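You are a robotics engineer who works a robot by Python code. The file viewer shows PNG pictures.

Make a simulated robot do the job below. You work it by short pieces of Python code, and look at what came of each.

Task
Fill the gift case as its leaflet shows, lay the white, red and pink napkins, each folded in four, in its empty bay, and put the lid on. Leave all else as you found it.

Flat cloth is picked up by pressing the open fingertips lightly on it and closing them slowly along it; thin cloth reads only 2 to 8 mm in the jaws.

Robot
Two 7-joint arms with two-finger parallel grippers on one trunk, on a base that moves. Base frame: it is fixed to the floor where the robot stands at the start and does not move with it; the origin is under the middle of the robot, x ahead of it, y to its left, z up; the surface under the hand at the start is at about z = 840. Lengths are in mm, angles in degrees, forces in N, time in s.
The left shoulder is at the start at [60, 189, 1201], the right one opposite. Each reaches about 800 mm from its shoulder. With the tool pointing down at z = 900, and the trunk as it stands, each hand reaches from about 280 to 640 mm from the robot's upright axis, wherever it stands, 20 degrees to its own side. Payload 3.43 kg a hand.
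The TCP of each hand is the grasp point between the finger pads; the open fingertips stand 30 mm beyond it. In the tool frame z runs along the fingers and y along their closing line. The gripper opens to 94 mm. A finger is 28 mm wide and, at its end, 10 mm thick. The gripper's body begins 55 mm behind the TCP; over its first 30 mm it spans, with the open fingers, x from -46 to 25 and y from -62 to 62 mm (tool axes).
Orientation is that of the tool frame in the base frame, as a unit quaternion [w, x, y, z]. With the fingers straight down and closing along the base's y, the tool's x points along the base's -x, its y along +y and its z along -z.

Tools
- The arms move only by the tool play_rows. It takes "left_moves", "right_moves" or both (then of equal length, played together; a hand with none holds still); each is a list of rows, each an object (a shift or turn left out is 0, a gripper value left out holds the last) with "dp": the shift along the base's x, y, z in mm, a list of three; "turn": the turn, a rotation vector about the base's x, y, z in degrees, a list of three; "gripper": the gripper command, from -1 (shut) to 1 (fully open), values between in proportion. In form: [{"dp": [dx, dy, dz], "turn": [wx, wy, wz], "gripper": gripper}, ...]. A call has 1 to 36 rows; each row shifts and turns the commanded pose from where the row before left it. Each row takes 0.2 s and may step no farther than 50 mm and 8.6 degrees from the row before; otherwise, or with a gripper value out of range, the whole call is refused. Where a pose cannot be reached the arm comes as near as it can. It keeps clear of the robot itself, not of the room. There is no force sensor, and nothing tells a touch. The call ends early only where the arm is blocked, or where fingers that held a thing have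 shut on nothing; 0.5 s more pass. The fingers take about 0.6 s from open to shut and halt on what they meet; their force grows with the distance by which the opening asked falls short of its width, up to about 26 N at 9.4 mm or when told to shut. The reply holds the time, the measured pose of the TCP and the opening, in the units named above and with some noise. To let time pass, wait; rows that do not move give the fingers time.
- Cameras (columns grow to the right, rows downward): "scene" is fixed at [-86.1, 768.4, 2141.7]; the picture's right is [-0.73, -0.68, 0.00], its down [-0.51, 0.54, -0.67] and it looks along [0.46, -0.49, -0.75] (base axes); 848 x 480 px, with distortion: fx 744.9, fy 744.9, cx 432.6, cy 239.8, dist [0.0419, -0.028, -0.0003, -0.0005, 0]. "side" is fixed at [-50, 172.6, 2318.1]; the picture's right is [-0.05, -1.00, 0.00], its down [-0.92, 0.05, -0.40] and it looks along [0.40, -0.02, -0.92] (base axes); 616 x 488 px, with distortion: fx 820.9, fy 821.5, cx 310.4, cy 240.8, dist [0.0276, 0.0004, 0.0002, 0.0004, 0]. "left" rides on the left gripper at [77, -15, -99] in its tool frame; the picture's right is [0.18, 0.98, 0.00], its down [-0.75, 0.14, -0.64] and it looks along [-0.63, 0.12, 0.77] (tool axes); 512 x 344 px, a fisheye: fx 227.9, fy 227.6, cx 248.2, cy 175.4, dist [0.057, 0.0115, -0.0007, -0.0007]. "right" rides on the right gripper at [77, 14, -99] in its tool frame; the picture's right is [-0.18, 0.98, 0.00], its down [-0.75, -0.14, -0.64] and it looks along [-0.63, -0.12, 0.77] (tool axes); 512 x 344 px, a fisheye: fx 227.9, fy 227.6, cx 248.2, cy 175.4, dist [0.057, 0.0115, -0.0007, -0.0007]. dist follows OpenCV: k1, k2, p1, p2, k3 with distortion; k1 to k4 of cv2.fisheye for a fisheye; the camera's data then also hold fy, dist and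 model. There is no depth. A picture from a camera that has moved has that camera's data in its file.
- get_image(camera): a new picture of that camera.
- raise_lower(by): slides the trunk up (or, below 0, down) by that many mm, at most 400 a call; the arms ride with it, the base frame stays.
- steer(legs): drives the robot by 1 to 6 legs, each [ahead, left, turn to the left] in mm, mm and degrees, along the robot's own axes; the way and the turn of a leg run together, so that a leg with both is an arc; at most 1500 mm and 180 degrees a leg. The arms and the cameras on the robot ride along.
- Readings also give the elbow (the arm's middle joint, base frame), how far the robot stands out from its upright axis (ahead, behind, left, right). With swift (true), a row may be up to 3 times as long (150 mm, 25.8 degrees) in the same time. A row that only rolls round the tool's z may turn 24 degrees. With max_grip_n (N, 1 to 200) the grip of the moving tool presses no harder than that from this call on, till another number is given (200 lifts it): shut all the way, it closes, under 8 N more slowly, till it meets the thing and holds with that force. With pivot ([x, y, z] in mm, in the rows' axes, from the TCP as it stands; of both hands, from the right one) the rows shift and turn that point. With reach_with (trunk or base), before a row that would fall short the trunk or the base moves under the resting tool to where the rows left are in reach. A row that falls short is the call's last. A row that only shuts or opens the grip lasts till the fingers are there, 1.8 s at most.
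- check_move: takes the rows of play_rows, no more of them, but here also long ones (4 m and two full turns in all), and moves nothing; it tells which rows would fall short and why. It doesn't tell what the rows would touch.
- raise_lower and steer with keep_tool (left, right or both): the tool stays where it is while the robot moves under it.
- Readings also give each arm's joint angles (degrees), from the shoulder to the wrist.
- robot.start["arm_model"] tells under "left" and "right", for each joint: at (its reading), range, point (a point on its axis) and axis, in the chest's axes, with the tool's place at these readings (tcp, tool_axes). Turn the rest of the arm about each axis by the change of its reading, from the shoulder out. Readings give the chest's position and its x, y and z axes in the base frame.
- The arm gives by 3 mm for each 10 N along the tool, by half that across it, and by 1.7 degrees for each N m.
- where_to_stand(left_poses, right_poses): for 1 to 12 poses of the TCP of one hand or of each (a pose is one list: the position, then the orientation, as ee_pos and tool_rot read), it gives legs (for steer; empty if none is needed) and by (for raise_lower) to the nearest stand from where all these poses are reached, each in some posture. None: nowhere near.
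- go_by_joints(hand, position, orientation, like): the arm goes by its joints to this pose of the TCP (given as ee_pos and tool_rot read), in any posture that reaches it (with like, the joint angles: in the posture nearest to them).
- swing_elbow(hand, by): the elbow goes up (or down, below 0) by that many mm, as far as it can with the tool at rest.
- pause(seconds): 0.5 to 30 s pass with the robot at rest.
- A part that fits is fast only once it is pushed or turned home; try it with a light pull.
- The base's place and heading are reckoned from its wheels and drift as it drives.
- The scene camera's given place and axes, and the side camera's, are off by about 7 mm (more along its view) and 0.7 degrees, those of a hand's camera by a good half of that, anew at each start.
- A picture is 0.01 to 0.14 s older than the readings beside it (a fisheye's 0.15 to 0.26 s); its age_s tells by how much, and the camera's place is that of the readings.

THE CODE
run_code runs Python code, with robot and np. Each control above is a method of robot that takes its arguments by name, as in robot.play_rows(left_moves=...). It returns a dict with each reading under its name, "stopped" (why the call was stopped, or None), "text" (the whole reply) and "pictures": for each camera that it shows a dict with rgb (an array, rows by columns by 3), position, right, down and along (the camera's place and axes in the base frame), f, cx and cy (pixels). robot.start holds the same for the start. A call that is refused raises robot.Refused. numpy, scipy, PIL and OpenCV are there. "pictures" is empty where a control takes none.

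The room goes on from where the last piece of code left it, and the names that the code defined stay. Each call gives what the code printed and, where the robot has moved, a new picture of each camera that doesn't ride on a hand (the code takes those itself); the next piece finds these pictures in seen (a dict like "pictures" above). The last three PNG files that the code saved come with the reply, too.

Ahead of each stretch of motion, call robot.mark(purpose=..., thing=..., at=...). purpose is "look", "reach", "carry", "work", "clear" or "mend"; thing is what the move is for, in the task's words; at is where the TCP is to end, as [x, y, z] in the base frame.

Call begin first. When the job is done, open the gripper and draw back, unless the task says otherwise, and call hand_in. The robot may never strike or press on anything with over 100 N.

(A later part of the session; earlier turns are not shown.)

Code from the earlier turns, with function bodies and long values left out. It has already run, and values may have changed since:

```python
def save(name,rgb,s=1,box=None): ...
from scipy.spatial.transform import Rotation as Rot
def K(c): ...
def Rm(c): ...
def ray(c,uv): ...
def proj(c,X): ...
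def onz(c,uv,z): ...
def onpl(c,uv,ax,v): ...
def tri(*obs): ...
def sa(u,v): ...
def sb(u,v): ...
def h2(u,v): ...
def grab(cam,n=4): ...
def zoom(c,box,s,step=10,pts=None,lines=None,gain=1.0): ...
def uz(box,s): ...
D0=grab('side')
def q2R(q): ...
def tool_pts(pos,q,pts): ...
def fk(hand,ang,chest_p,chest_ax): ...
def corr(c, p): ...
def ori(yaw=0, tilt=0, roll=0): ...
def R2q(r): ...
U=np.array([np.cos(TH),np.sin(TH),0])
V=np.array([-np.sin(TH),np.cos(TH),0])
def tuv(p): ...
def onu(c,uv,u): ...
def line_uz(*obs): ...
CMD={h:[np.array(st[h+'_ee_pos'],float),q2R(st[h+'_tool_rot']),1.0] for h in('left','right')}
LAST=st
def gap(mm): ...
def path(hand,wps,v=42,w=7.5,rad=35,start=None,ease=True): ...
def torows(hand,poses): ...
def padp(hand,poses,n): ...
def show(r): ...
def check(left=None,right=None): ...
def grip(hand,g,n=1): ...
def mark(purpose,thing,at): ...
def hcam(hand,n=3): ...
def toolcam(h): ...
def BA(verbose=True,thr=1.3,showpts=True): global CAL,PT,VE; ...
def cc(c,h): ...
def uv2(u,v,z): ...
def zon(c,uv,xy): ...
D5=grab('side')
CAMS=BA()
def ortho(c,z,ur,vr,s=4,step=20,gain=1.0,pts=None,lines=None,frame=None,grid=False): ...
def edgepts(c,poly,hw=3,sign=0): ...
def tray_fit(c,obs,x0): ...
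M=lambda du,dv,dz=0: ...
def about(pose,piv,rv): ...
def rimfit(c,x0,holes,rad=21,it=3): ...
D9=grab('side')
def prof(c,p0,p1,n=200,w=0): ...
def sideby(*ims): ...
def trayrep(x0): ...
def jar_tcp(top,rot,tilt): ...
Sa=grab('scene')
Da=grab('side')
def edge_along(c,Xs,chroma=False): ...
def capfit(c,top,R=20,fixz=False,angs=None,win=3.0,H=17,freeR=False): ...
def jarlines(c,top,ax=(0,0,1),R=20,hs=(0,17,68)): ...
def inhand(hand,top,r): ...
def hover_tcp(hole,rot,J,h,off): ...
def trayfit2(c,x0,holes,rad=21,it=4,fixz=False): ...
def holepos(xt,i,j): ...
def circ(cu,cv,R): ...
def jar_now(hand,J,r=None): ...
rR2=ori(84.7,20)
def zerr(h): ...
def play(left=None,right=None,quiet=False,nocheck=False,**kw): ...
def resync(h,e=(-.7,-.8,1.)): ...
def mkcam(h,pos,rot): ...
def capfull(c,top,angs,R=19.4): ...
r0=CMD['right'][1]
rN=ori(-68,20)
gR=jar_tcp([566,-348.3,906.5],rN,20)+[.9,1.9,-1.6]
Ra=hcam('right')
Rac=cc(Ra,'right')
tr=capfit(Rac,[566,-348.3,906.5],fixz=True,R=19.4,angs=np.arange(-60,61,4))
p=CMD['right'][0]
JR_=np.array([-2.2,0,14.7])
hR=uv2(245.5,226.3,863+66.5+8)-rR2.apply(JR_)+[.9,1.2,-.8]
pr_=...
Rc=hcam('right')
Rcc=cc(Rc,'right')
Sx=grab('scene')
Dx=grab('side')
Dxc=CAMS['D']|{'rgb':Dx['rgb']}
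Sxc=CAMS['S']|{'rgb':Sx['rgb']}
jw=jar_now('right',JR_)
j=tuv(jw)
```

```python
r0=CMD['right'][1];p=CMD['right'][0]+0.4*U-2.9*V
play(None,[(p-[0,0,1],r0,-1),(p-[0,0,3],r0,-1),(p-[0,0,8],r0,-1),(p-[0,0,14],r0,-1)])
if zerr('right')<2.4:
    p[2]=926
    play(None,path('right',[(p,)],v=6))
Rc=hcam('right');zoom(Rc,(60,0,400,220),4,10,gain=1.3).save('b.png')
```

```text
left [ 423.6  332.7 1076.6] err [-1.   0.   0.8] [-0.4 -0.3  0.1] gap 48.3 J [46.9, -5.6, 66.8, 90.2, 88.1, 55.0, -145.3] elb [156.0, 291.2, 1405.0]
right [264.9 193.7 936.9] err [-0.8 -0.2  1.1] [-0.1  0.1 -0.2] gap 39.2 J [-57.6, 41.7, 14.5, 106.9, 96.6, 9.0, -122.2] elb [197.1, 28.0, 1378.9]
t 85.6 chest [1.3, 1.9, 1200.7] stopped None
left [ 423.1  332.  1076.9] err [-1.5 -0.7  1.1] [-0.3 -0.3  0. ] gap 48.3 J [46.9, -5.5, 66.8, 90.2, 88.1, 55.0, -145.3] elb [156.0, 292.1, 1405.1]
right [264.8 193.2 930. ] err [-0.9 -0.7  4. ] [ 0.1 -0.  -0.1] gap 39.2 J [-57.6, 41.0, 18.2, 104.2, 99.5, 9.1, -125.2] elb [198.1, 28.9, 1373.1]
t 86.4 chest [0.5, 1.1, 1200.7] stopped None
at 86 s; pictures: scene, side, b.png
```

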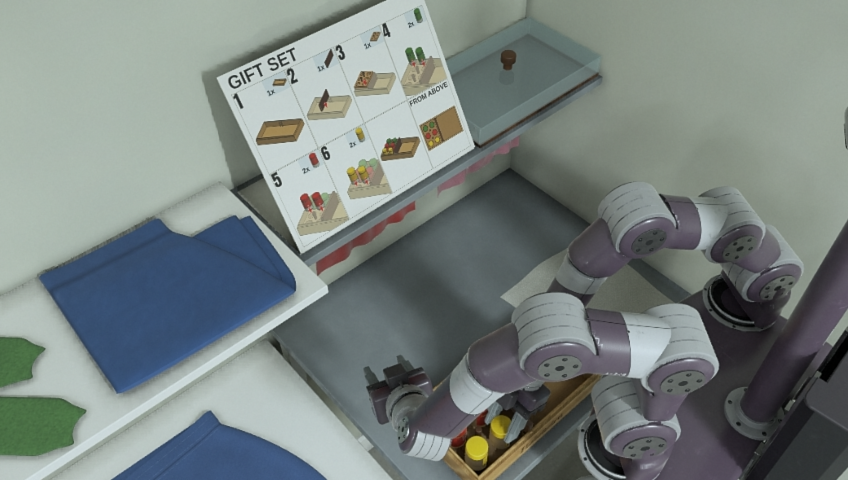

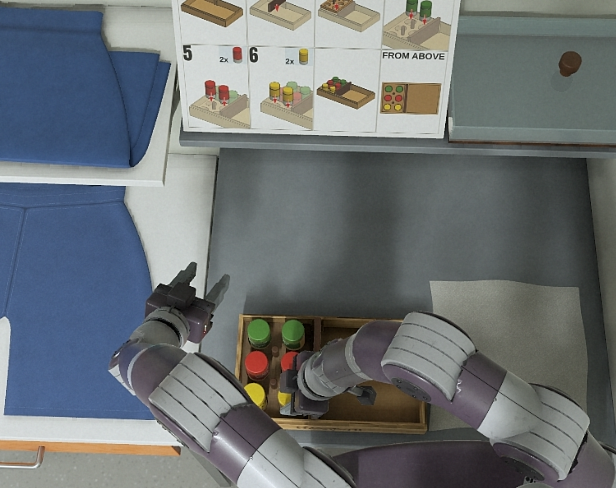

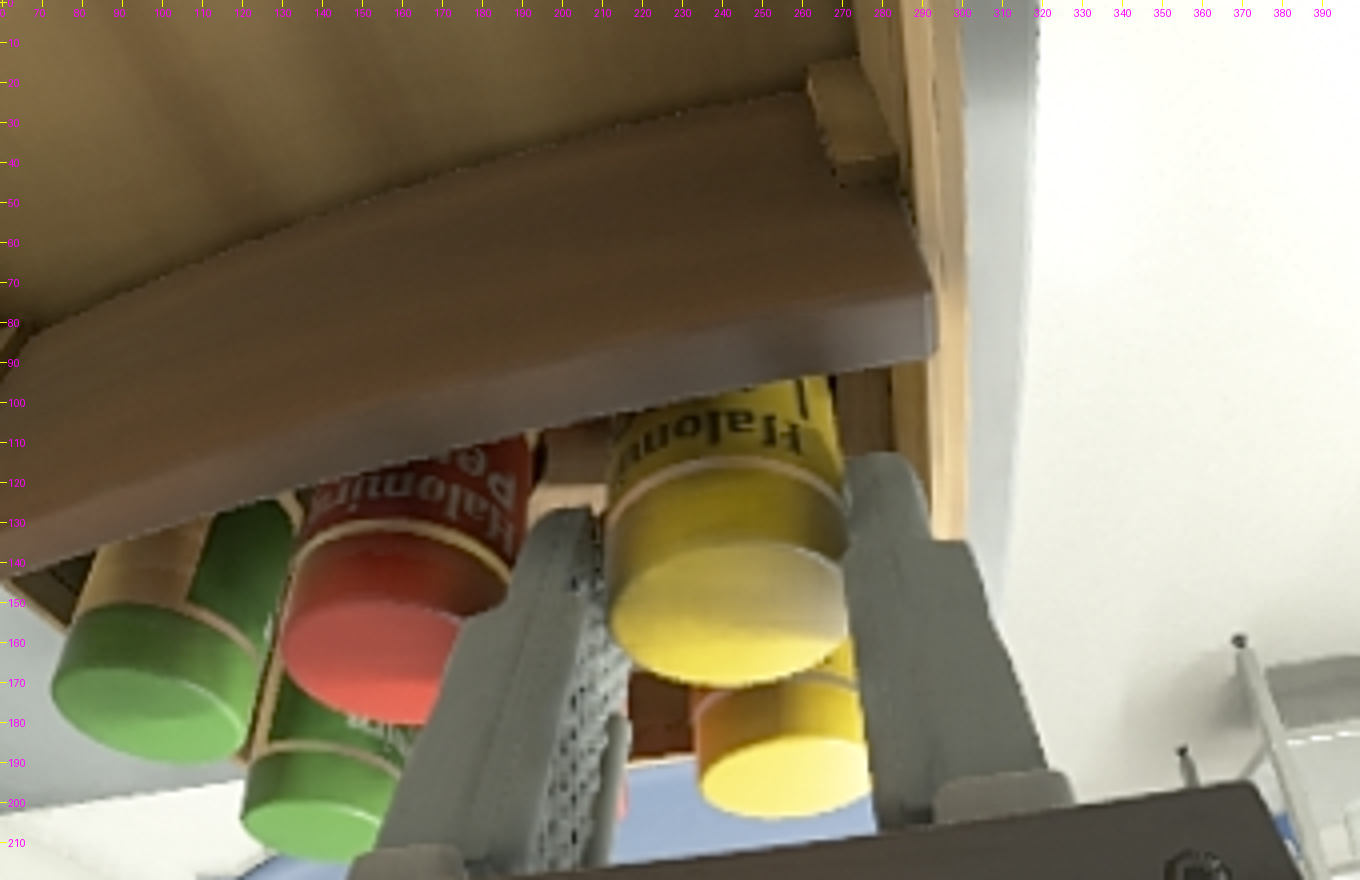

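```python
def DC(img): return CAMS['D']|{'rgb':img['rgb']}
def SC(img): return CAMS['S']|{'rgb':img['rgb']}
stack=np.median(np.stack([d['rgb'] for d in (D0,D5,D9,Da,Dx)]),0).astype('uint8')
sideby(ortho(DC(Da),841,(150,520),(-360,20),2,20,gain=1.3),ortho(DC(Dx),841,(150,520),(-360,20),2,20,gain=1.3)).save('a.png')
ortho(SC(Sa),841,(150,520),(-360,20),2.5,20,gain=1.3).save('b.png')
print(tuv([60,189,1200]),tuv([60,-189,1200]))
for z in(1000,1050,1100): print(tuv(onz(CAMS['D'],(470,439),z)))
```

```text
[  42.3  193.7 1200. ] [  77.2 -182.6 1200. ]
[ 171.9  -62.4 1000. ]
[ 162.8  -53.7 1050. ]
[ 153.7  -44.9 1100. ]
at 86 s; pictures: a.png, b.png
```

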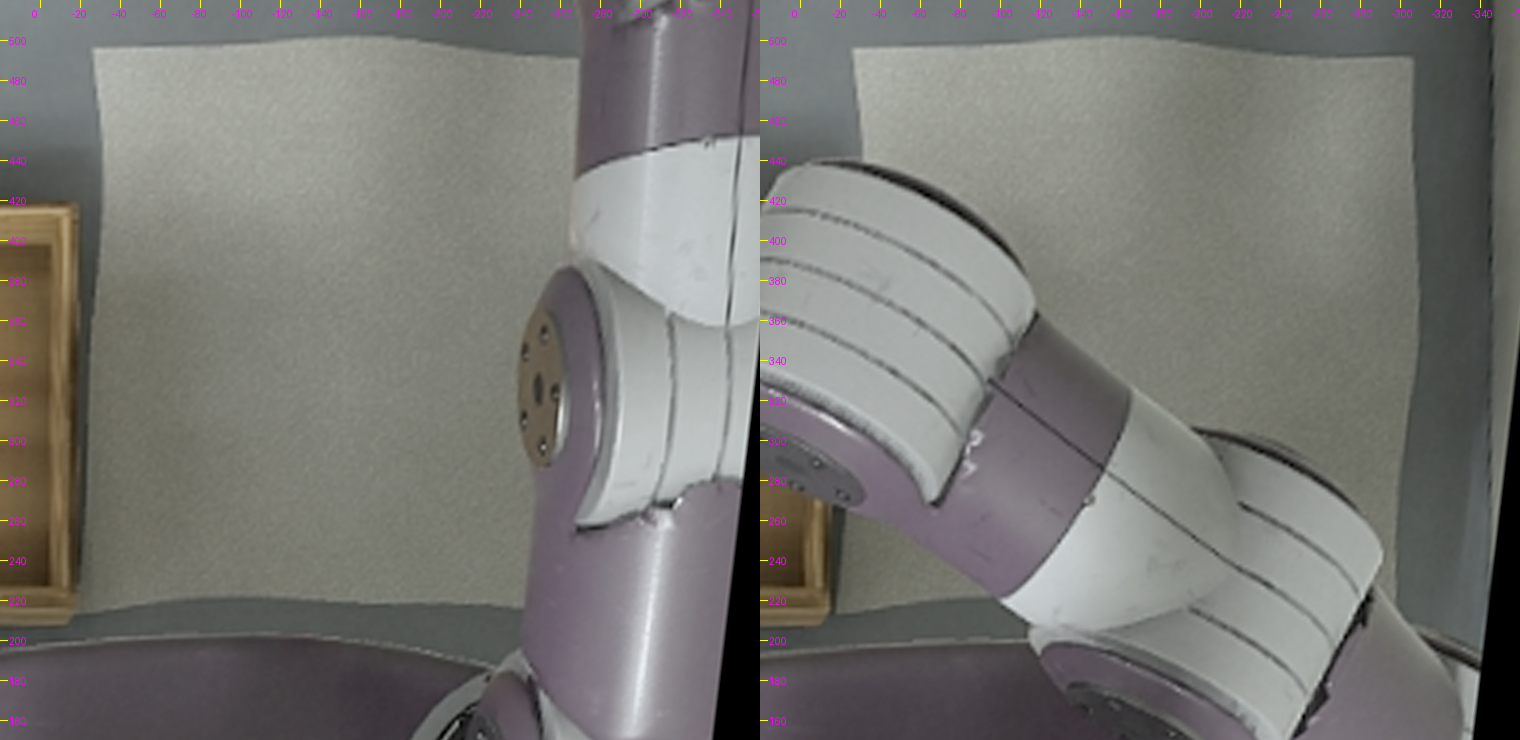

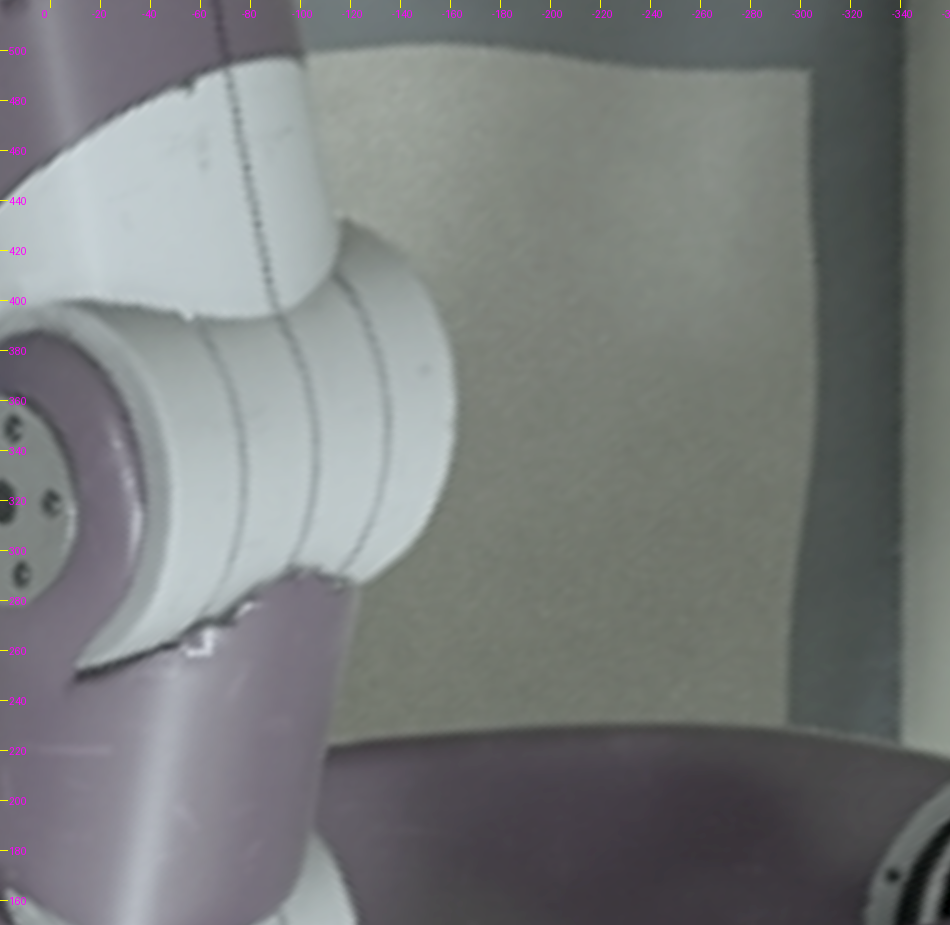

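```python
def tori(yaw=0,tilt=0,lean=0):
    """table-frame yaw; tilt along the hand's heading; lean: fingers point toward +u (about V)"""
    return Rot.from_rotvec(np.radians(-lean)*V)*ori(yaw-5.3,tilt)
for lean_end in(-15,-30):
  pl_=path('left',[([390,320,1030],ori(-15,25)),(uv2(300,100,1000),tori(-50)),(uv2(232,-45,940),tori(-90)),(uv2(232,-45,871),),(uv2(350,-48,1010),tori(-90,0,lean_end/2)),(uv2(485,-52,880),tori(-90,0,lean_end))],v=90,w=20)
  p=CMD['right'][0]
  pr_=path('right',[(p+[0,-6,50],),(uv2(330,-50,1000),tori(0)),(uv2(228,-275,940),tori(-90)),(uv2(228,-275,871),),(uv2(350,-280,1010),tori(-90,0,lean_end/2)),(uv2(480,-283,880),tori(-90,0,lean_end))],v=90,w=20)
  print(len(pl_),check(pl_,None));print(len(pr_),check(None,pr_))
  print([tuv(x[0]).round().tolist() for x in pl_]);print([tuv(x[0]).round().tolist() for x in pr_])
```

```text
13 left hand would fall short: row 4, 5, 6, 7, 8, 9, 10, 11, 12, 13 (row 4: the arm would meet the other arm; short by 12.0 mm and 2.0 degrees; no clear posture reaches the last pose from here; it does with the base 141.0 mm ahead and -141.0 to the left and the trunk moved by -150.0; with reach_with the robot looks for a place from which the rows are in reach)
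16 every row is in reach
[[382.0, 366.0, 1062.0], [364.0, 356.0, 1037.0], [345.0, 293.0, 1023.0], [325.0, 210.0, 1013.0], [306.0, 126.0, 1003.0], [277.0, 52.0, 980.0], [245.0, -18.0, 951.0], [234.0, -45.0, 891.0], [278.0, -46.0, 925.0], [334.0, -48.0, 990.0], [395.0, -49.0, 967.0], [457.0, -51.0, 907.0], [485.0, -52.0, 880.0]]
[[248.0, 209.0, 969.0], [264.0, 158.0, 981.0], [282.0, 103.0, 986.0], [299.0, 48.0, 991.0], [317.0, -8.0, 996.0], [324.0, -61.0, 997.0], [303.0, -110.0, 984.0], [281.0, -158.0, 971.0], [259.0, -206.0, 958.0], [237.0, -255.0, 945.0], [229.0, -275.0, 893.0], [273.0, -277.0, 922.0], [331.0, -279.0, 988.0], [391.0, -281.0, 969.0], [452.0, -282.0, 908.0], [480.0, -283.0, 880.0]]
13 left hand would fall short: row 4, 5, 6, 7, 8, 9, 10, 11, 12, 13 (row 4: the arm would meet the other arm; short by 12.0 mm and 2.0 degrees; no clear posture reaches the last pose from here; it does with the base 424.0 mm ahead and -424.0 to the left; with reach_with the robot looks for a place from which the rows are in reach)
16 right hand would fall short: row 15, 16 (row 15: joint 6 at its end (1 is at the shoulder); short by 16.0 mm and 1.0 degrees; no clear posture reaches the last pose from here; it does with the base 100.0 mm ahead and 0.0 to the left; it does with the tool turned by [8.0, -11.0, -5.0] degrees about the base axes; with reach_with the robot looks for a place from which the rows are in reach)
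[[382.0, 366.0, 1062.0], [364.0, 356.0, 1037.0], [345.0, 293.0, 1023.0], [325.0, 210.0, 1013.0], [306.0, 126.0, 1003.0], [277.0, 52.0, 980.0], [245.0, -18.0, 951.0], [234.0, -45.0, 891.0], [278.0, -46.0, 925.0], [334.0, -48.0, 990.0], [395.0, -49.0, 967.0], [457.0, -51.0, 907.0], [485.0, -52.0, 880.0]]
[[248.0, 209.0, 969.0], [264.0, 158.0, 981.0], [282.0, 103.0, 986.0], [299.0, 48.0, 991.0], [317.0, -8.0, 996.0], [324.0, -61.0, 997.0], [303.0, -110.0, 984.0], [281.0, -158.0, 971.0], [259.0, -206.0, 958.0], [237.0, -255.0, 945.0], [229.0, -275.0, 893.0], [273.0, -277.0, 922.0], [331.0, -279.0, 988.0], [391.0, -281.0, 969.0], [452.0, -282.0, 908.0], [480.0, -283.0, 880.0]]
at 86 s; pictures: scene, side
```

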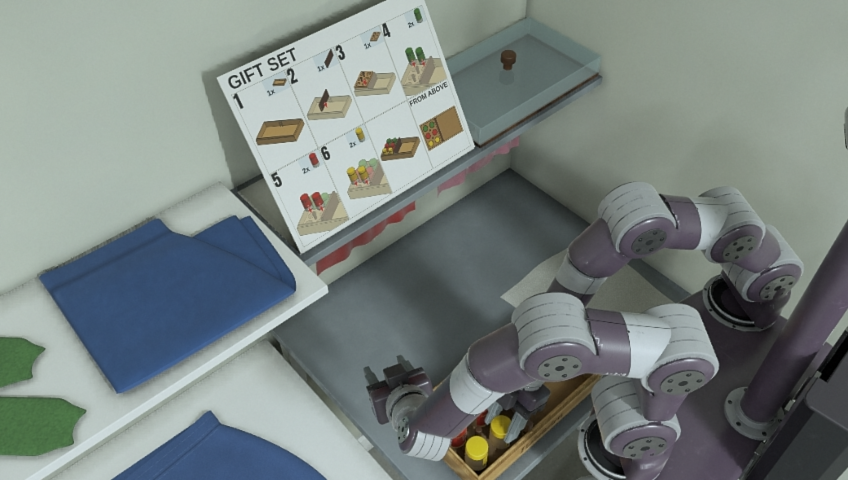

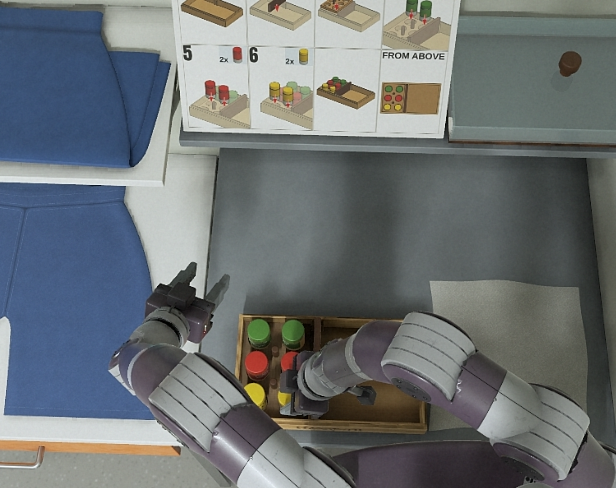

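```python
p=CMD['right'][0].copy();p[2]=928.5;r0=CMD['right'][1]
mark('clear','yellow jar',p+[0,0,50])
play(None,[(p,r0,gap(45.5))],quiet=True,max_grip_n=200)
OL=np.array([2.5,0,-.5]);OR=np.array([-.5,5,-3.]) # command = true + O
wL=uv2(483,-48,895)+OL;wR=uv2(478,-281,895)+OR
pr_=path('right',[(p+[0,-8,52],None,gap(46)),(uv2(380,-40,1000),tori(10,0),gap(36)),(wR+[-12,22,50],tori(-84)),(wR,tori(-90))],v=44,w=8.3,rad=28)
pl_=padp('left',[],2)+path('left',[([400,315,1035],ori(-18,25),gap(36)),(uv2(430,170,1005),tori(-45,0)),(wL+[-8,25,45],tori(-86)),(wL,tori(-90))],v=34,w=7,rad=28)
print(len(pl_),len(pr_),check(pl_,pr_))
mark('reach','white napkin',wR-[0,0,24])
play(pl_,pr_)
La=hcam('left');Lac=cc(La,'left');Ra=hcam('right');Rac=cc(Ra,'right')
sideby(zoom(La,(0,0,512,344),1.5,20),zoom(Ra,(0,0,512,344),1.5,20)).save('a.png')
sideby(ortho(Lac,842,(430,540),(-90,10),6,10,gain=1.2),ortho(Rac,840,(430,540),(-345,-235),6,10,gain=1.2)).save('b.png')
print(tuv(LAST['left_ee_pos']),tuv(LAST['right_ee_pos']))
```

```text
22 25 every row is in reach
left [477.6 -94.1 895.8] err [-1.4 -1.7  1.3] [-0.1  0.1 -0.1] gap 36.5 J [-34.1, 63.3, 8.4, 69.0, 0.2, 39.3, -61.4] elb [311.0, 19.0, 1289.1]
right [ 449.  -319.6  892.4] err [-0.5 -0.6  0.4] [-0.2  0.1 -0.2] gap 36.2 J [18.4, 60.7, -6.6, 107.0, -0.8, 18.8, 77.9] elb [333.1, -279.9, 1344.1]
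t 93.3 chest [2.7, -1.5, 1200.6] stopped None
[484.3 -49.6 895.8] [ 476.6 -276.8  892.4]
at 93 s; pictures: scene, side, a.png, b.png
```

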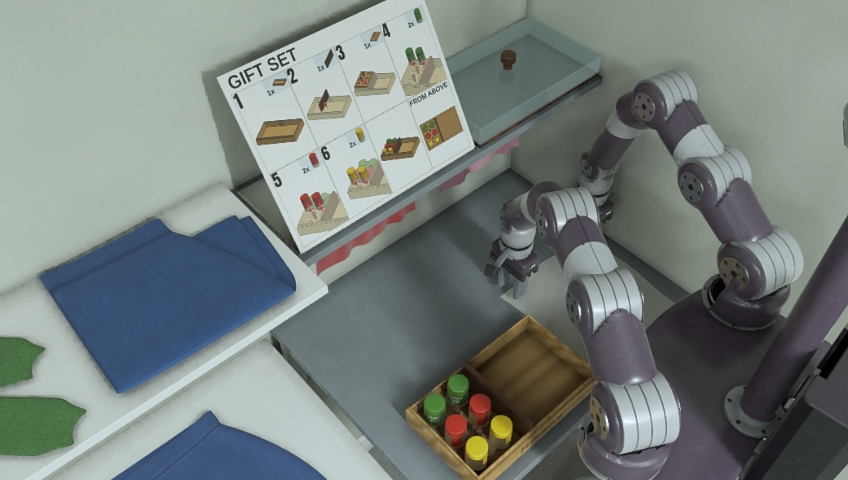

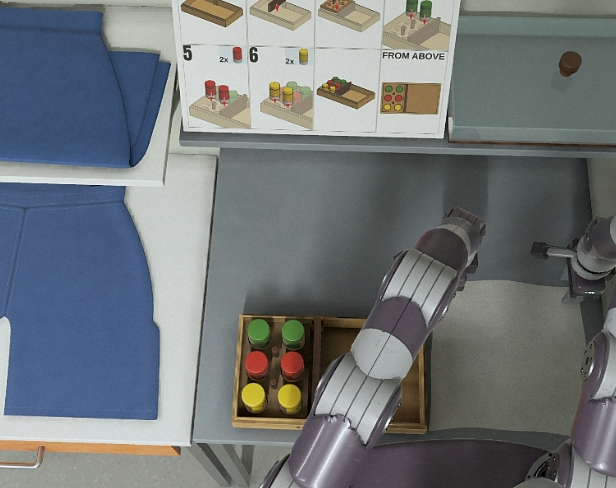

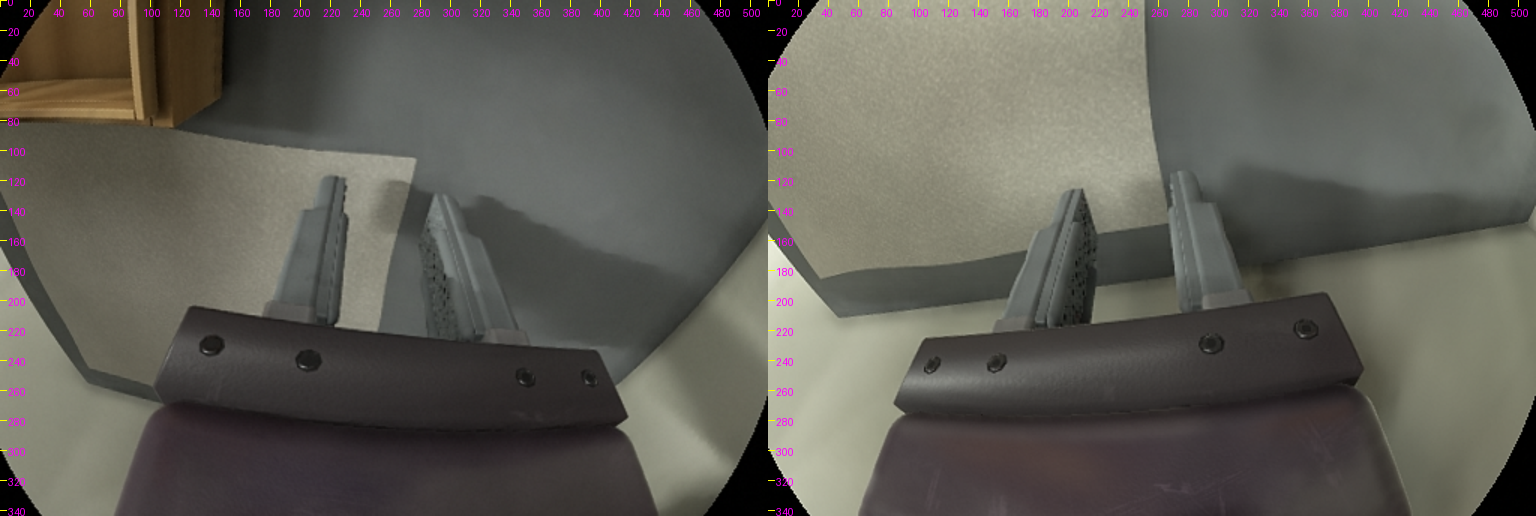

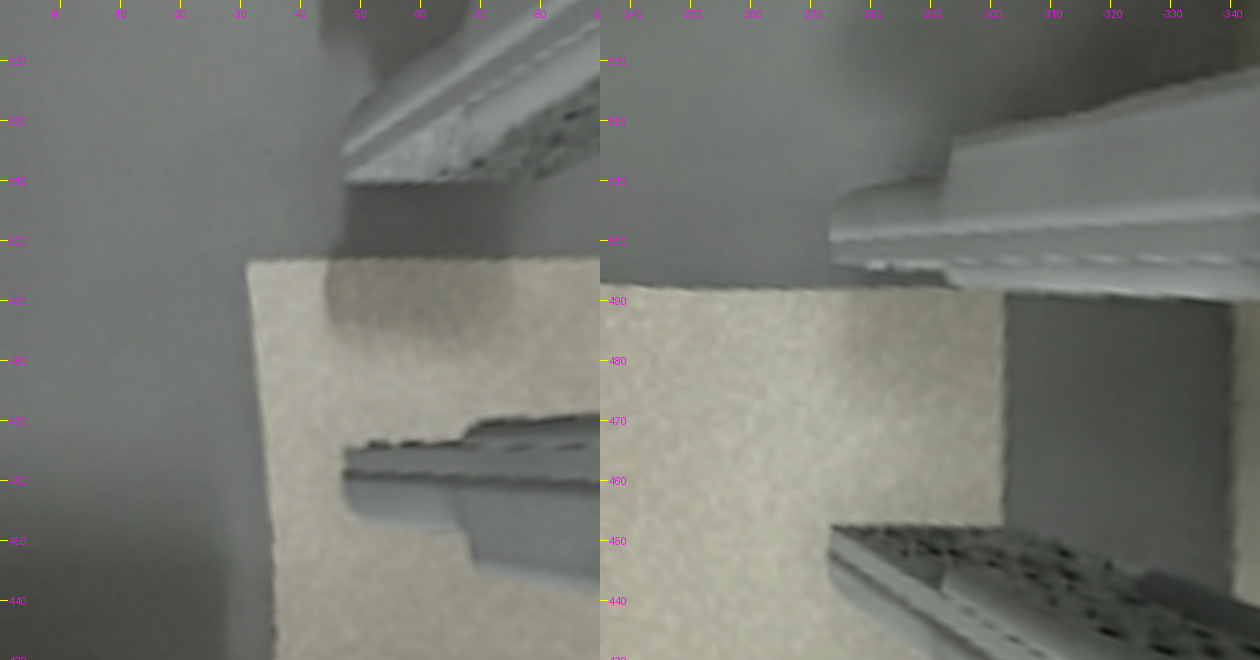

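```python
a=CMD['left'][0].copy();a[2]=869.5;b=CMD['right'][0]+2*U-5*V;b[2]=868.5
play(path('left',[(a,)],v=9),path('right',[(b,)],v=9))
La=hcam('left');Ra=hcam('right')
sideby(zoom(La,(170,70,350,220),4,20,gain=1.2),zoom(Ra,(150,70,330,220),4,20,gain=1.2)).save('a.png')
```

```text
left [477.9 -94.4 873.7] err [-1.1 -2.   4.2] [-0.1  0.1 -0.1] gap 36.5 J [-34.0, 66.7, 8.6, 66.5, 0.3, 38.1, -61.6] elb [314.9, 15.9, 1270.9]
right [ 450.6 -324.5  869.9] err [-0.4 -0.4  1.4] [-0.2  0.1 -0.2] gap 36.2 J [18.9, 64.4, -5.9, 103.9, -0.9, 17.6, 77.4] elb [341.0, -285.3, 1322.8]
t 94.4 chest [1.7, -1.3, 1200.9] stopped None
at 94 s; pictures: scene, side, a.png
```

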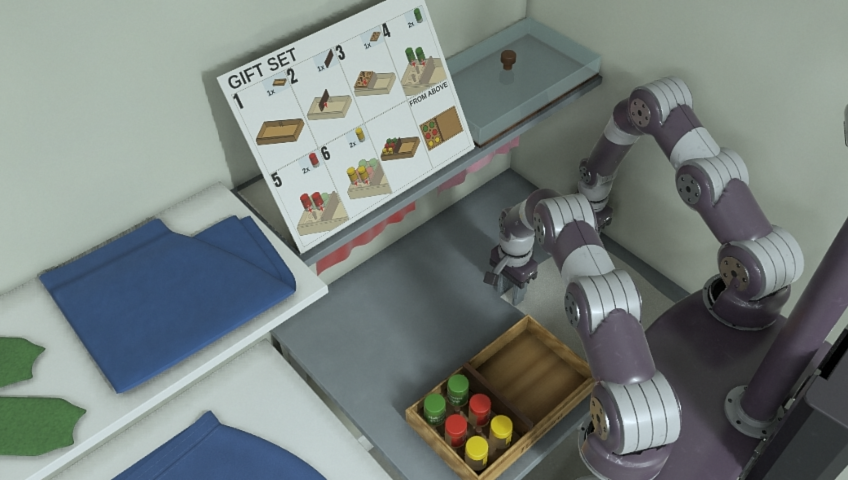

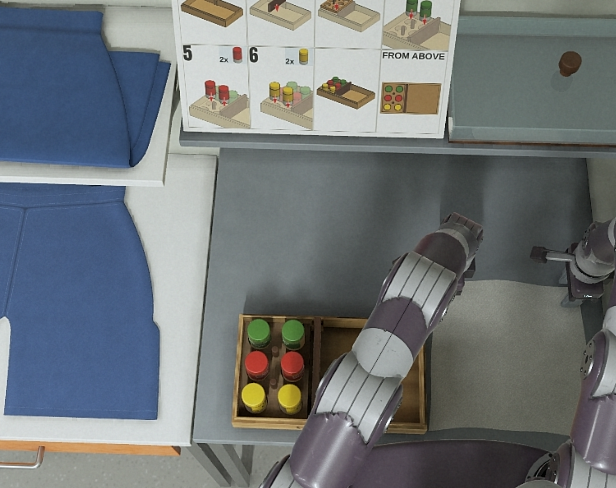

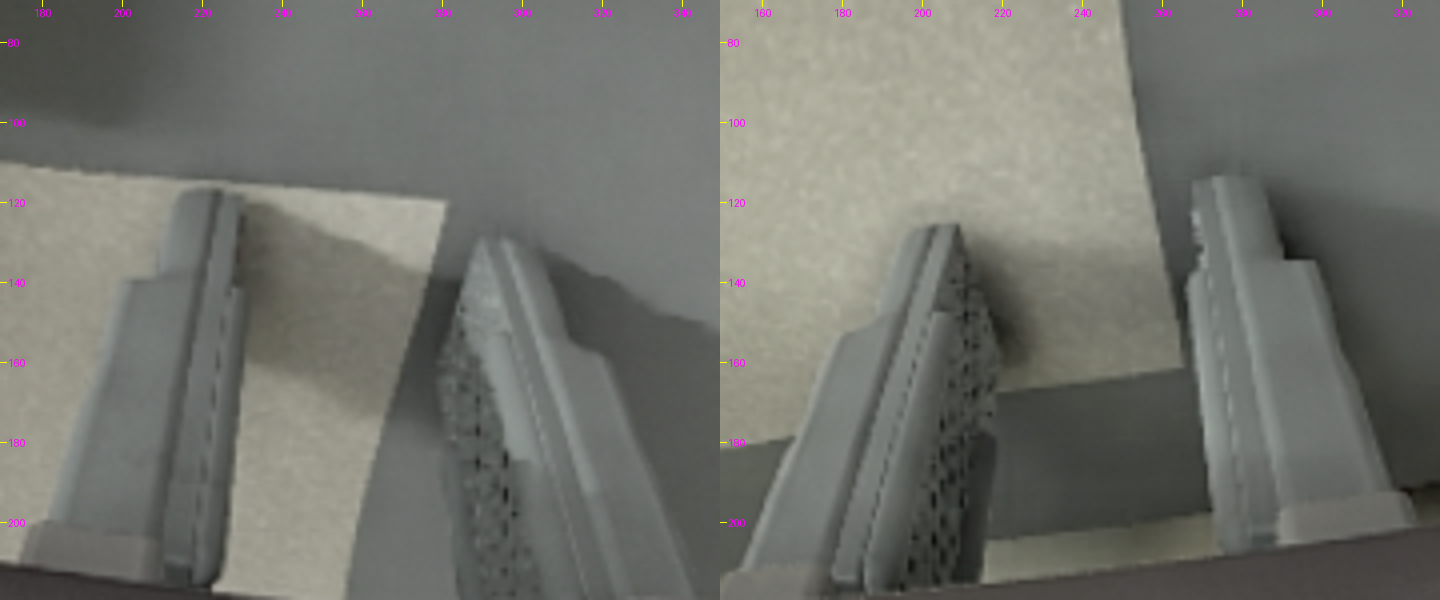

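```python
a=CMD['left'][0]+[0,0,1];b=CMD['right'][0]-[0,0,.6];ra=CMD['left'][1];rb=CMD['right'][1]
gs=[gap(g) for g in(31,26,21,16,12)]+[-1,-1]
mark('work','white napkin',b)
play([(a,ra,g) for g in gs],[(b,rb,g) for g in gs])
La=hcam('left');Ra=hcam('right')
sideby(zoom(La,(170,70,350,220),4,20,gain=1.2),zoom(Ra,(150,70,330,220),4,20,gain=1.2)).save('a.png')
```

```text
left [478.1 -94.2 873.8] err [-0.9 -1.8  3.3] [-0.5  0.3 -0.2] gap 2.2 J [-33.8, 66.6, 8.7, 66.5, 0.9, 38.2, -62.4] elb [316.0, 17.0, 1271.1]
right [ 450.6 -324.9  869.8] err [-0.4 -0.8  1.9] [-0.2  0.3 -0.2] gap 2.1 J [19.0, 64.3, -5.8, 103.7, -1.2, 17.8, 77.7] elb [341.0, -285.3, 1322.8]
t 115.7 chest [1.9, -1.2, 1200.7] stopped None
at 116 s; pictures: scene, side, a.png
```

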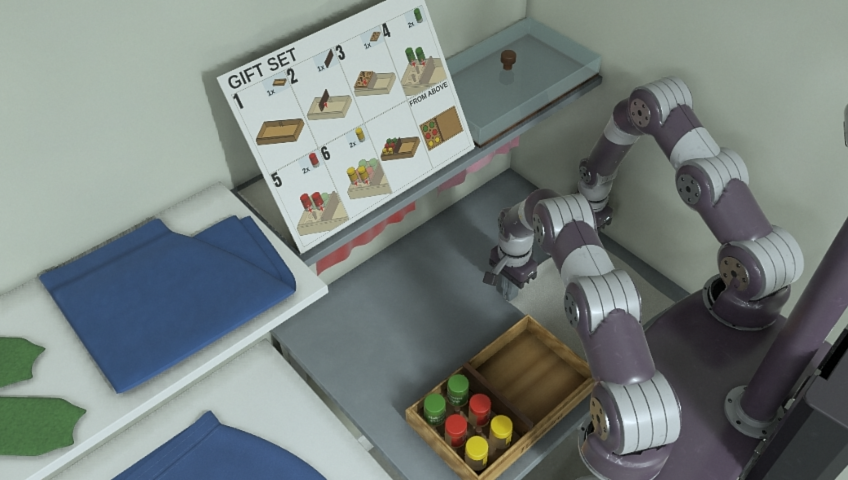

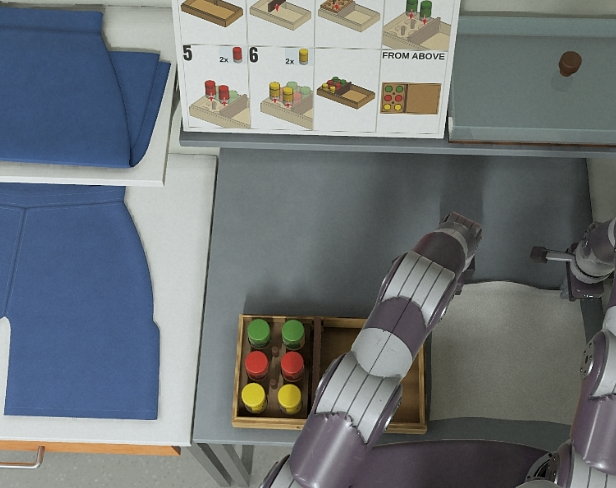

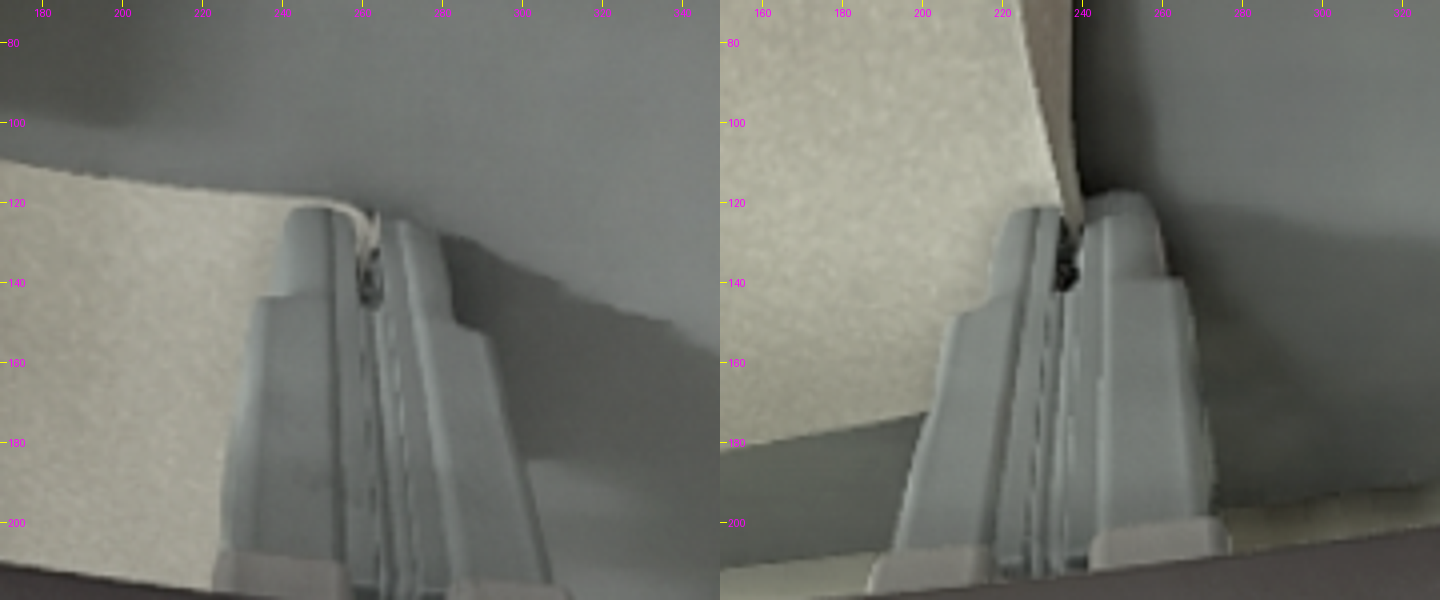

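```python
def tip2tcp(p,rot): return np.array(p)-rot.apply([0,0,30])
def tipof(h): return CMD[h][0]+CMD[h][1].apply([0,0,30])
tL0=tuv(tipof('left'));tR0=tuv(tipof('right'));print(tL0,tR0)
# per-hand command offsets (table frame) relative to the true tip
DL=np.array([2.,0.,1.]);DR=np.array([-1.,4.,-1.5])
HALF=((tL0[1]-DL[1])-(tR0[1]-DR[1]))/2-1;VC=((tL0[1]-DL[1])+(tR0[1]-DR[1]))/2;print(HALF,VC)
def pair(wps,half,yaws=(-90,-90),v=30,w=7,rad=30,g=-1,ease=True):
    """wps: (u,vc,h,lean) of the fingertips; both hands get the same timing"""
    out=[]
    for h,sg,D,yw in(('left',1,DL,yaws[0]),('right',-1,DR,yaws[1])):
        W=[]
        for u,vc,hh,ln in wps:
            r=tori(yw,0,ln);W.append((tip2tcp(uv2(u+D[0],vc+sg*half+D[1],840+hh+D[2]),r),r,g))
        out.append(W)
    A=path('left',out[0],v=v,w=w,rad=rad,ease=ease);B=path('right',out[1],v=v,w=w,rad=rad,ease=ease)
    if len(A)!=len(B):
        for vv in np.linspace(v*.9,v*1.1,81):
            B=path('right',out[1],v=vv,w=w*vv/v,rad=rad,ease=ease)
            if len(A)==len(B): break
    return A,B
A,B=pair([(478,VC,40,3),(452,VC,150,20),(436,VC,262,35),(432,-40,262,35)],HALF,v=26)
print(len(A),len(B),check(A,B))
```

```text
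[485.5 -47.8 840.5] [ 479.  -281.1  837.9]
117.64924413570837 -166.41831766709197
17 17 every row is in reach
at 116 s; pictures: scene, side
```

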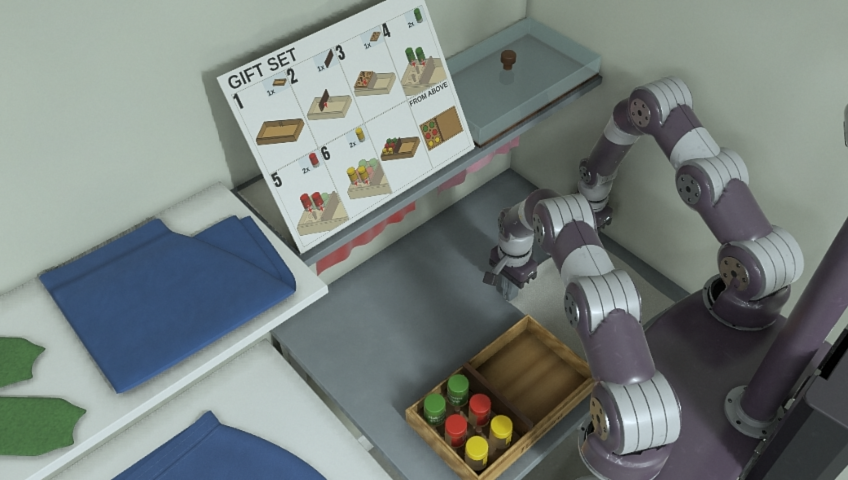

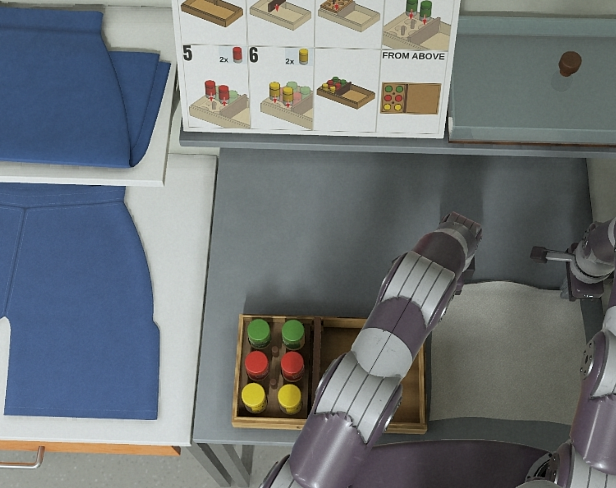

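```python
A,B=pair([(478,VC,40,3),(452,VC,150,20),(438,VC,262,35)],HALF,v=24)
mark('work','white napkin',B[-1][0])
play(A,B)
La=hcam('left');Ra=hcam('right')
sideby(zoom(La,(0,0,512,344),1.5,20),zoom(Ra,(0,0,512,344),1.5,20)).save('a.png')
```

```text
left [ 415.4  -89.3 1129.8] err [-1.1 -1.7  2.2] [-0.1  0.2 -0.3] gap 2.2 J [-48.0, 12.9, 18.1, 106.2, -57.2, 27.1, 1.0] elb [158.0, 79.8, 1474.0]
right [ 391.7 -318.4 1126. ] err [-0.4 -0.8  0.9] [ 0.1  0.2 -0.4] gap 2.1 J [28.6, 7.9, -0.3, 141.9, 98.8, 13.1, -28.2] elb [128.0, -226.1, 1510.9]
t 118.8 chest [0.9, -1.2, 1200.6] stopped None
at 120 s; pictures: scene, side, a.png
```

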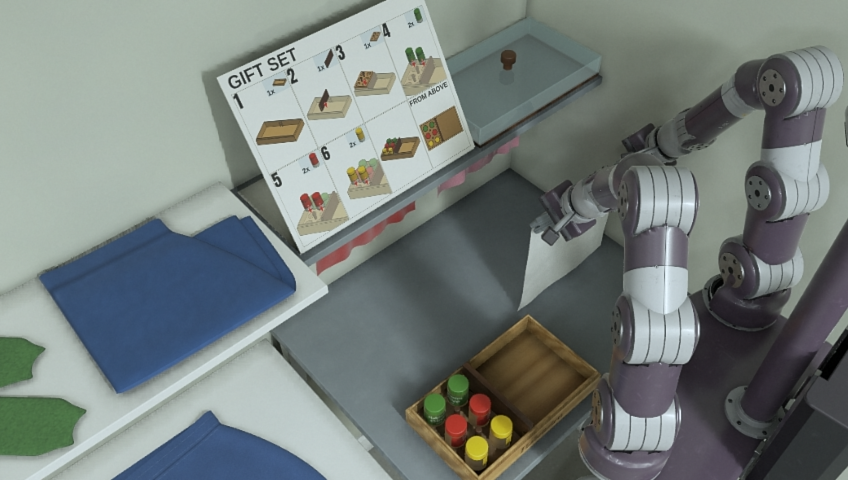

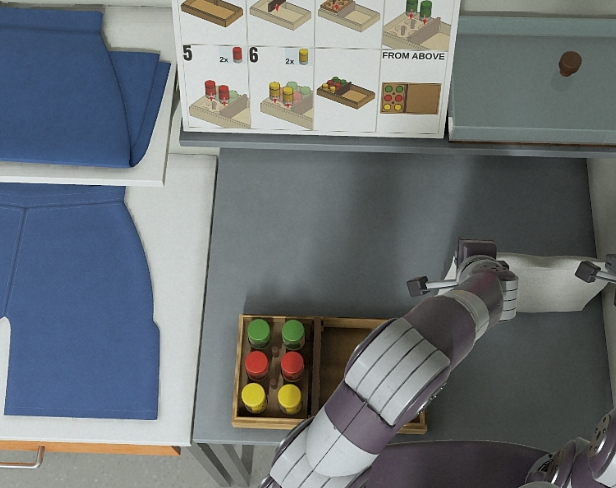

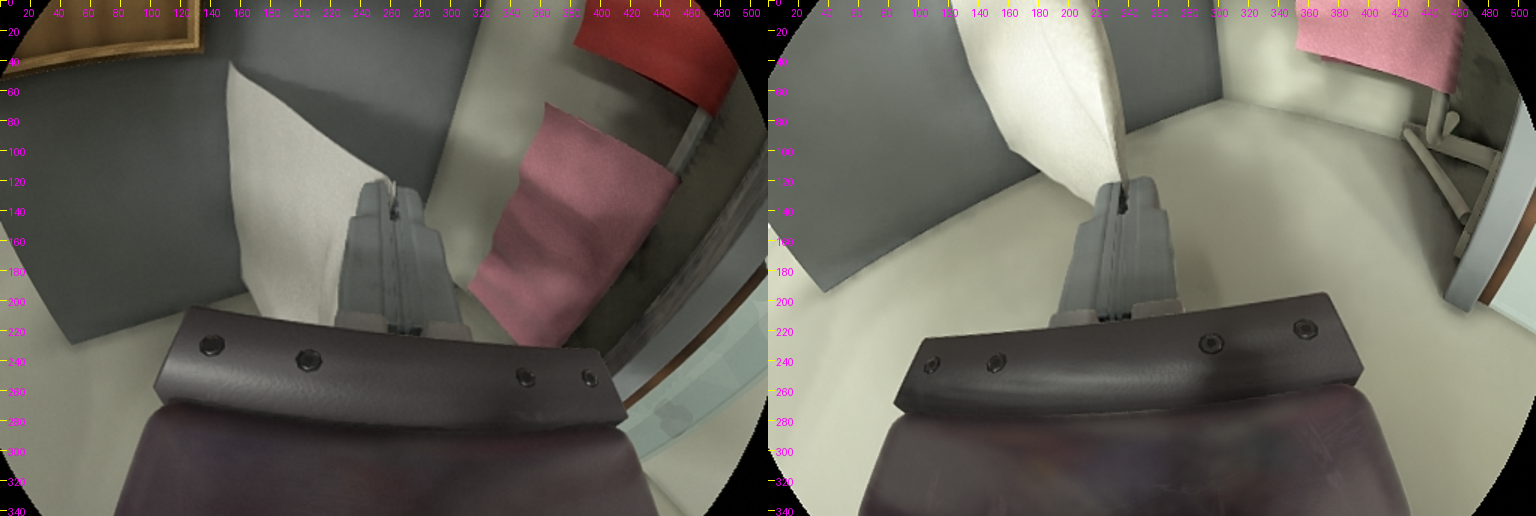

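```python
def h15(x,y): return ((x+.5)/1.5-.5,(y+.5)/1.5-.5)
Lac=cc(La,'left');Rac=cc(Ra,'right');Sx=grab('scene');Dx=grab('side')
a=tri((CAMS['S'],(519,309)),(Lac,h15(231,62)));b=tri((CAMS['S'],(600,245)),(Rac,h15(1010-768,150)),(CAMS['D'],(575,311)))
print(tuv(a[0]),a[1],tuv(b[0]),b[1])
sideby(zoom(Sx,(495,190,635,330),5,10,gain=1.2),zoom(Dx,(420,230,616,330),4,10,gain=1.2)).save('a.png')
```

```text
[443.  -32.5 840.3] [1.5 1.5] [ 439.6 -298.4  851. ] [1.  5.7 5.3]
at 120 s; pictures: a.png
```

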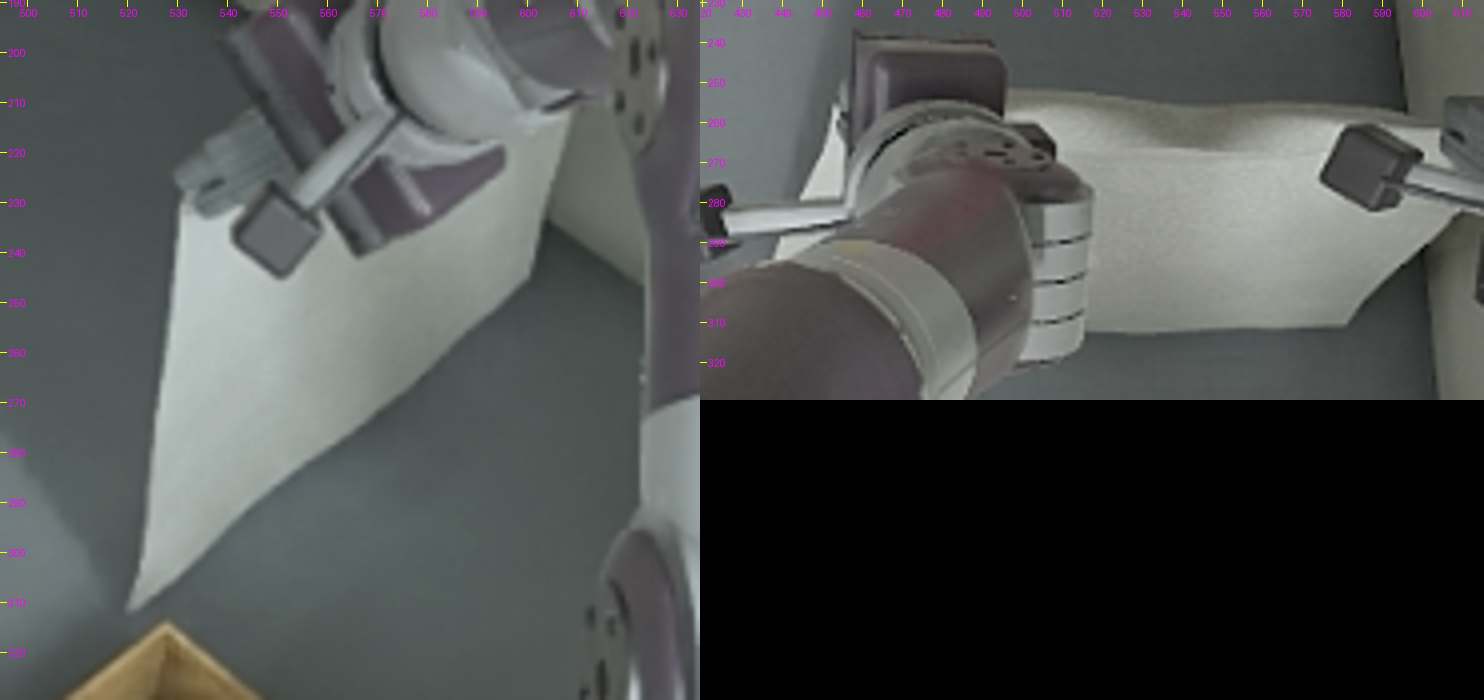

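```python
A,B=pair([(436,VC+15,272,28),(426,-55,272,20),(421,-40,270,20)],HALF,v=22)
A2,B2=padp('left',A,len(A)+2),padp('right',B,len(B)+2)
sv={h:list(CMD[h]) for h in CMD};CMD['left']=list(A[-1]);CMD['right']=list(B[-1])
A3,B3=pair([(426,-40,258,20),(447,-40,241,20),(500,-40,191,22),(572,-40,122,22)],HALF,v=20,rad=15)
CMD.update(sv)
print(len(A2),len(A3),len(B3),check(A2+A3,B2+B3))
mark('work','white napkin',B3[-1][0])
play(A2+A3,B2+B3)
La=hcam('left');Ra=hcam('right');Sx=grab('scene');Dx=grab('side');Lac=cc(La,'left');Rac=cc(Ra,'right')
sideby(zoom(La,(0,0,512,344),1.5,20),zoom(Ra,(0,0,512,344),1.5,20)).save('a.png')
sideby(ortho(DC(Dx),842,(390,620),(-210,130),2.2,20,gain=1.2),ortho(SC(Sx),842,(390,620),(-210,130),2.2,20,gain=1.2)).save('b.png')
sideby(ortho(Lac,844,(390,620),(-210,130),2.2,20,gain=1.2),ortho(Rac,840,(390,620),(-210,130),2.2,20,gain=1.2)).save('c.png')
```

```text
10 12 12 every row is in reach
left [566.6  24.7 992.6] err [-0.9 -0.6  1.8] [-0.   0.3 -0.4] gap 2.2 J [-20.0, 44.9, 10.2, 86.9, -17.4, 17.5, -60.0] elb [306.1, 99.2, 1375.9]
right [ 542.9 -205.   989.4] err [-0.3 -0.3  1.1] [-0.   0.2  0. ] gap 2.1 J [1.2, 47.2, -5.4, 110.5, -15.6, 6.1, 109.3] elb [308.1, -194.1, 1404.0]
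t 124.9 chest [2.6, -0.6, 1200.5] stopped None
at 125 s; pictures: scene, side, a.png, b.png, c.png
```

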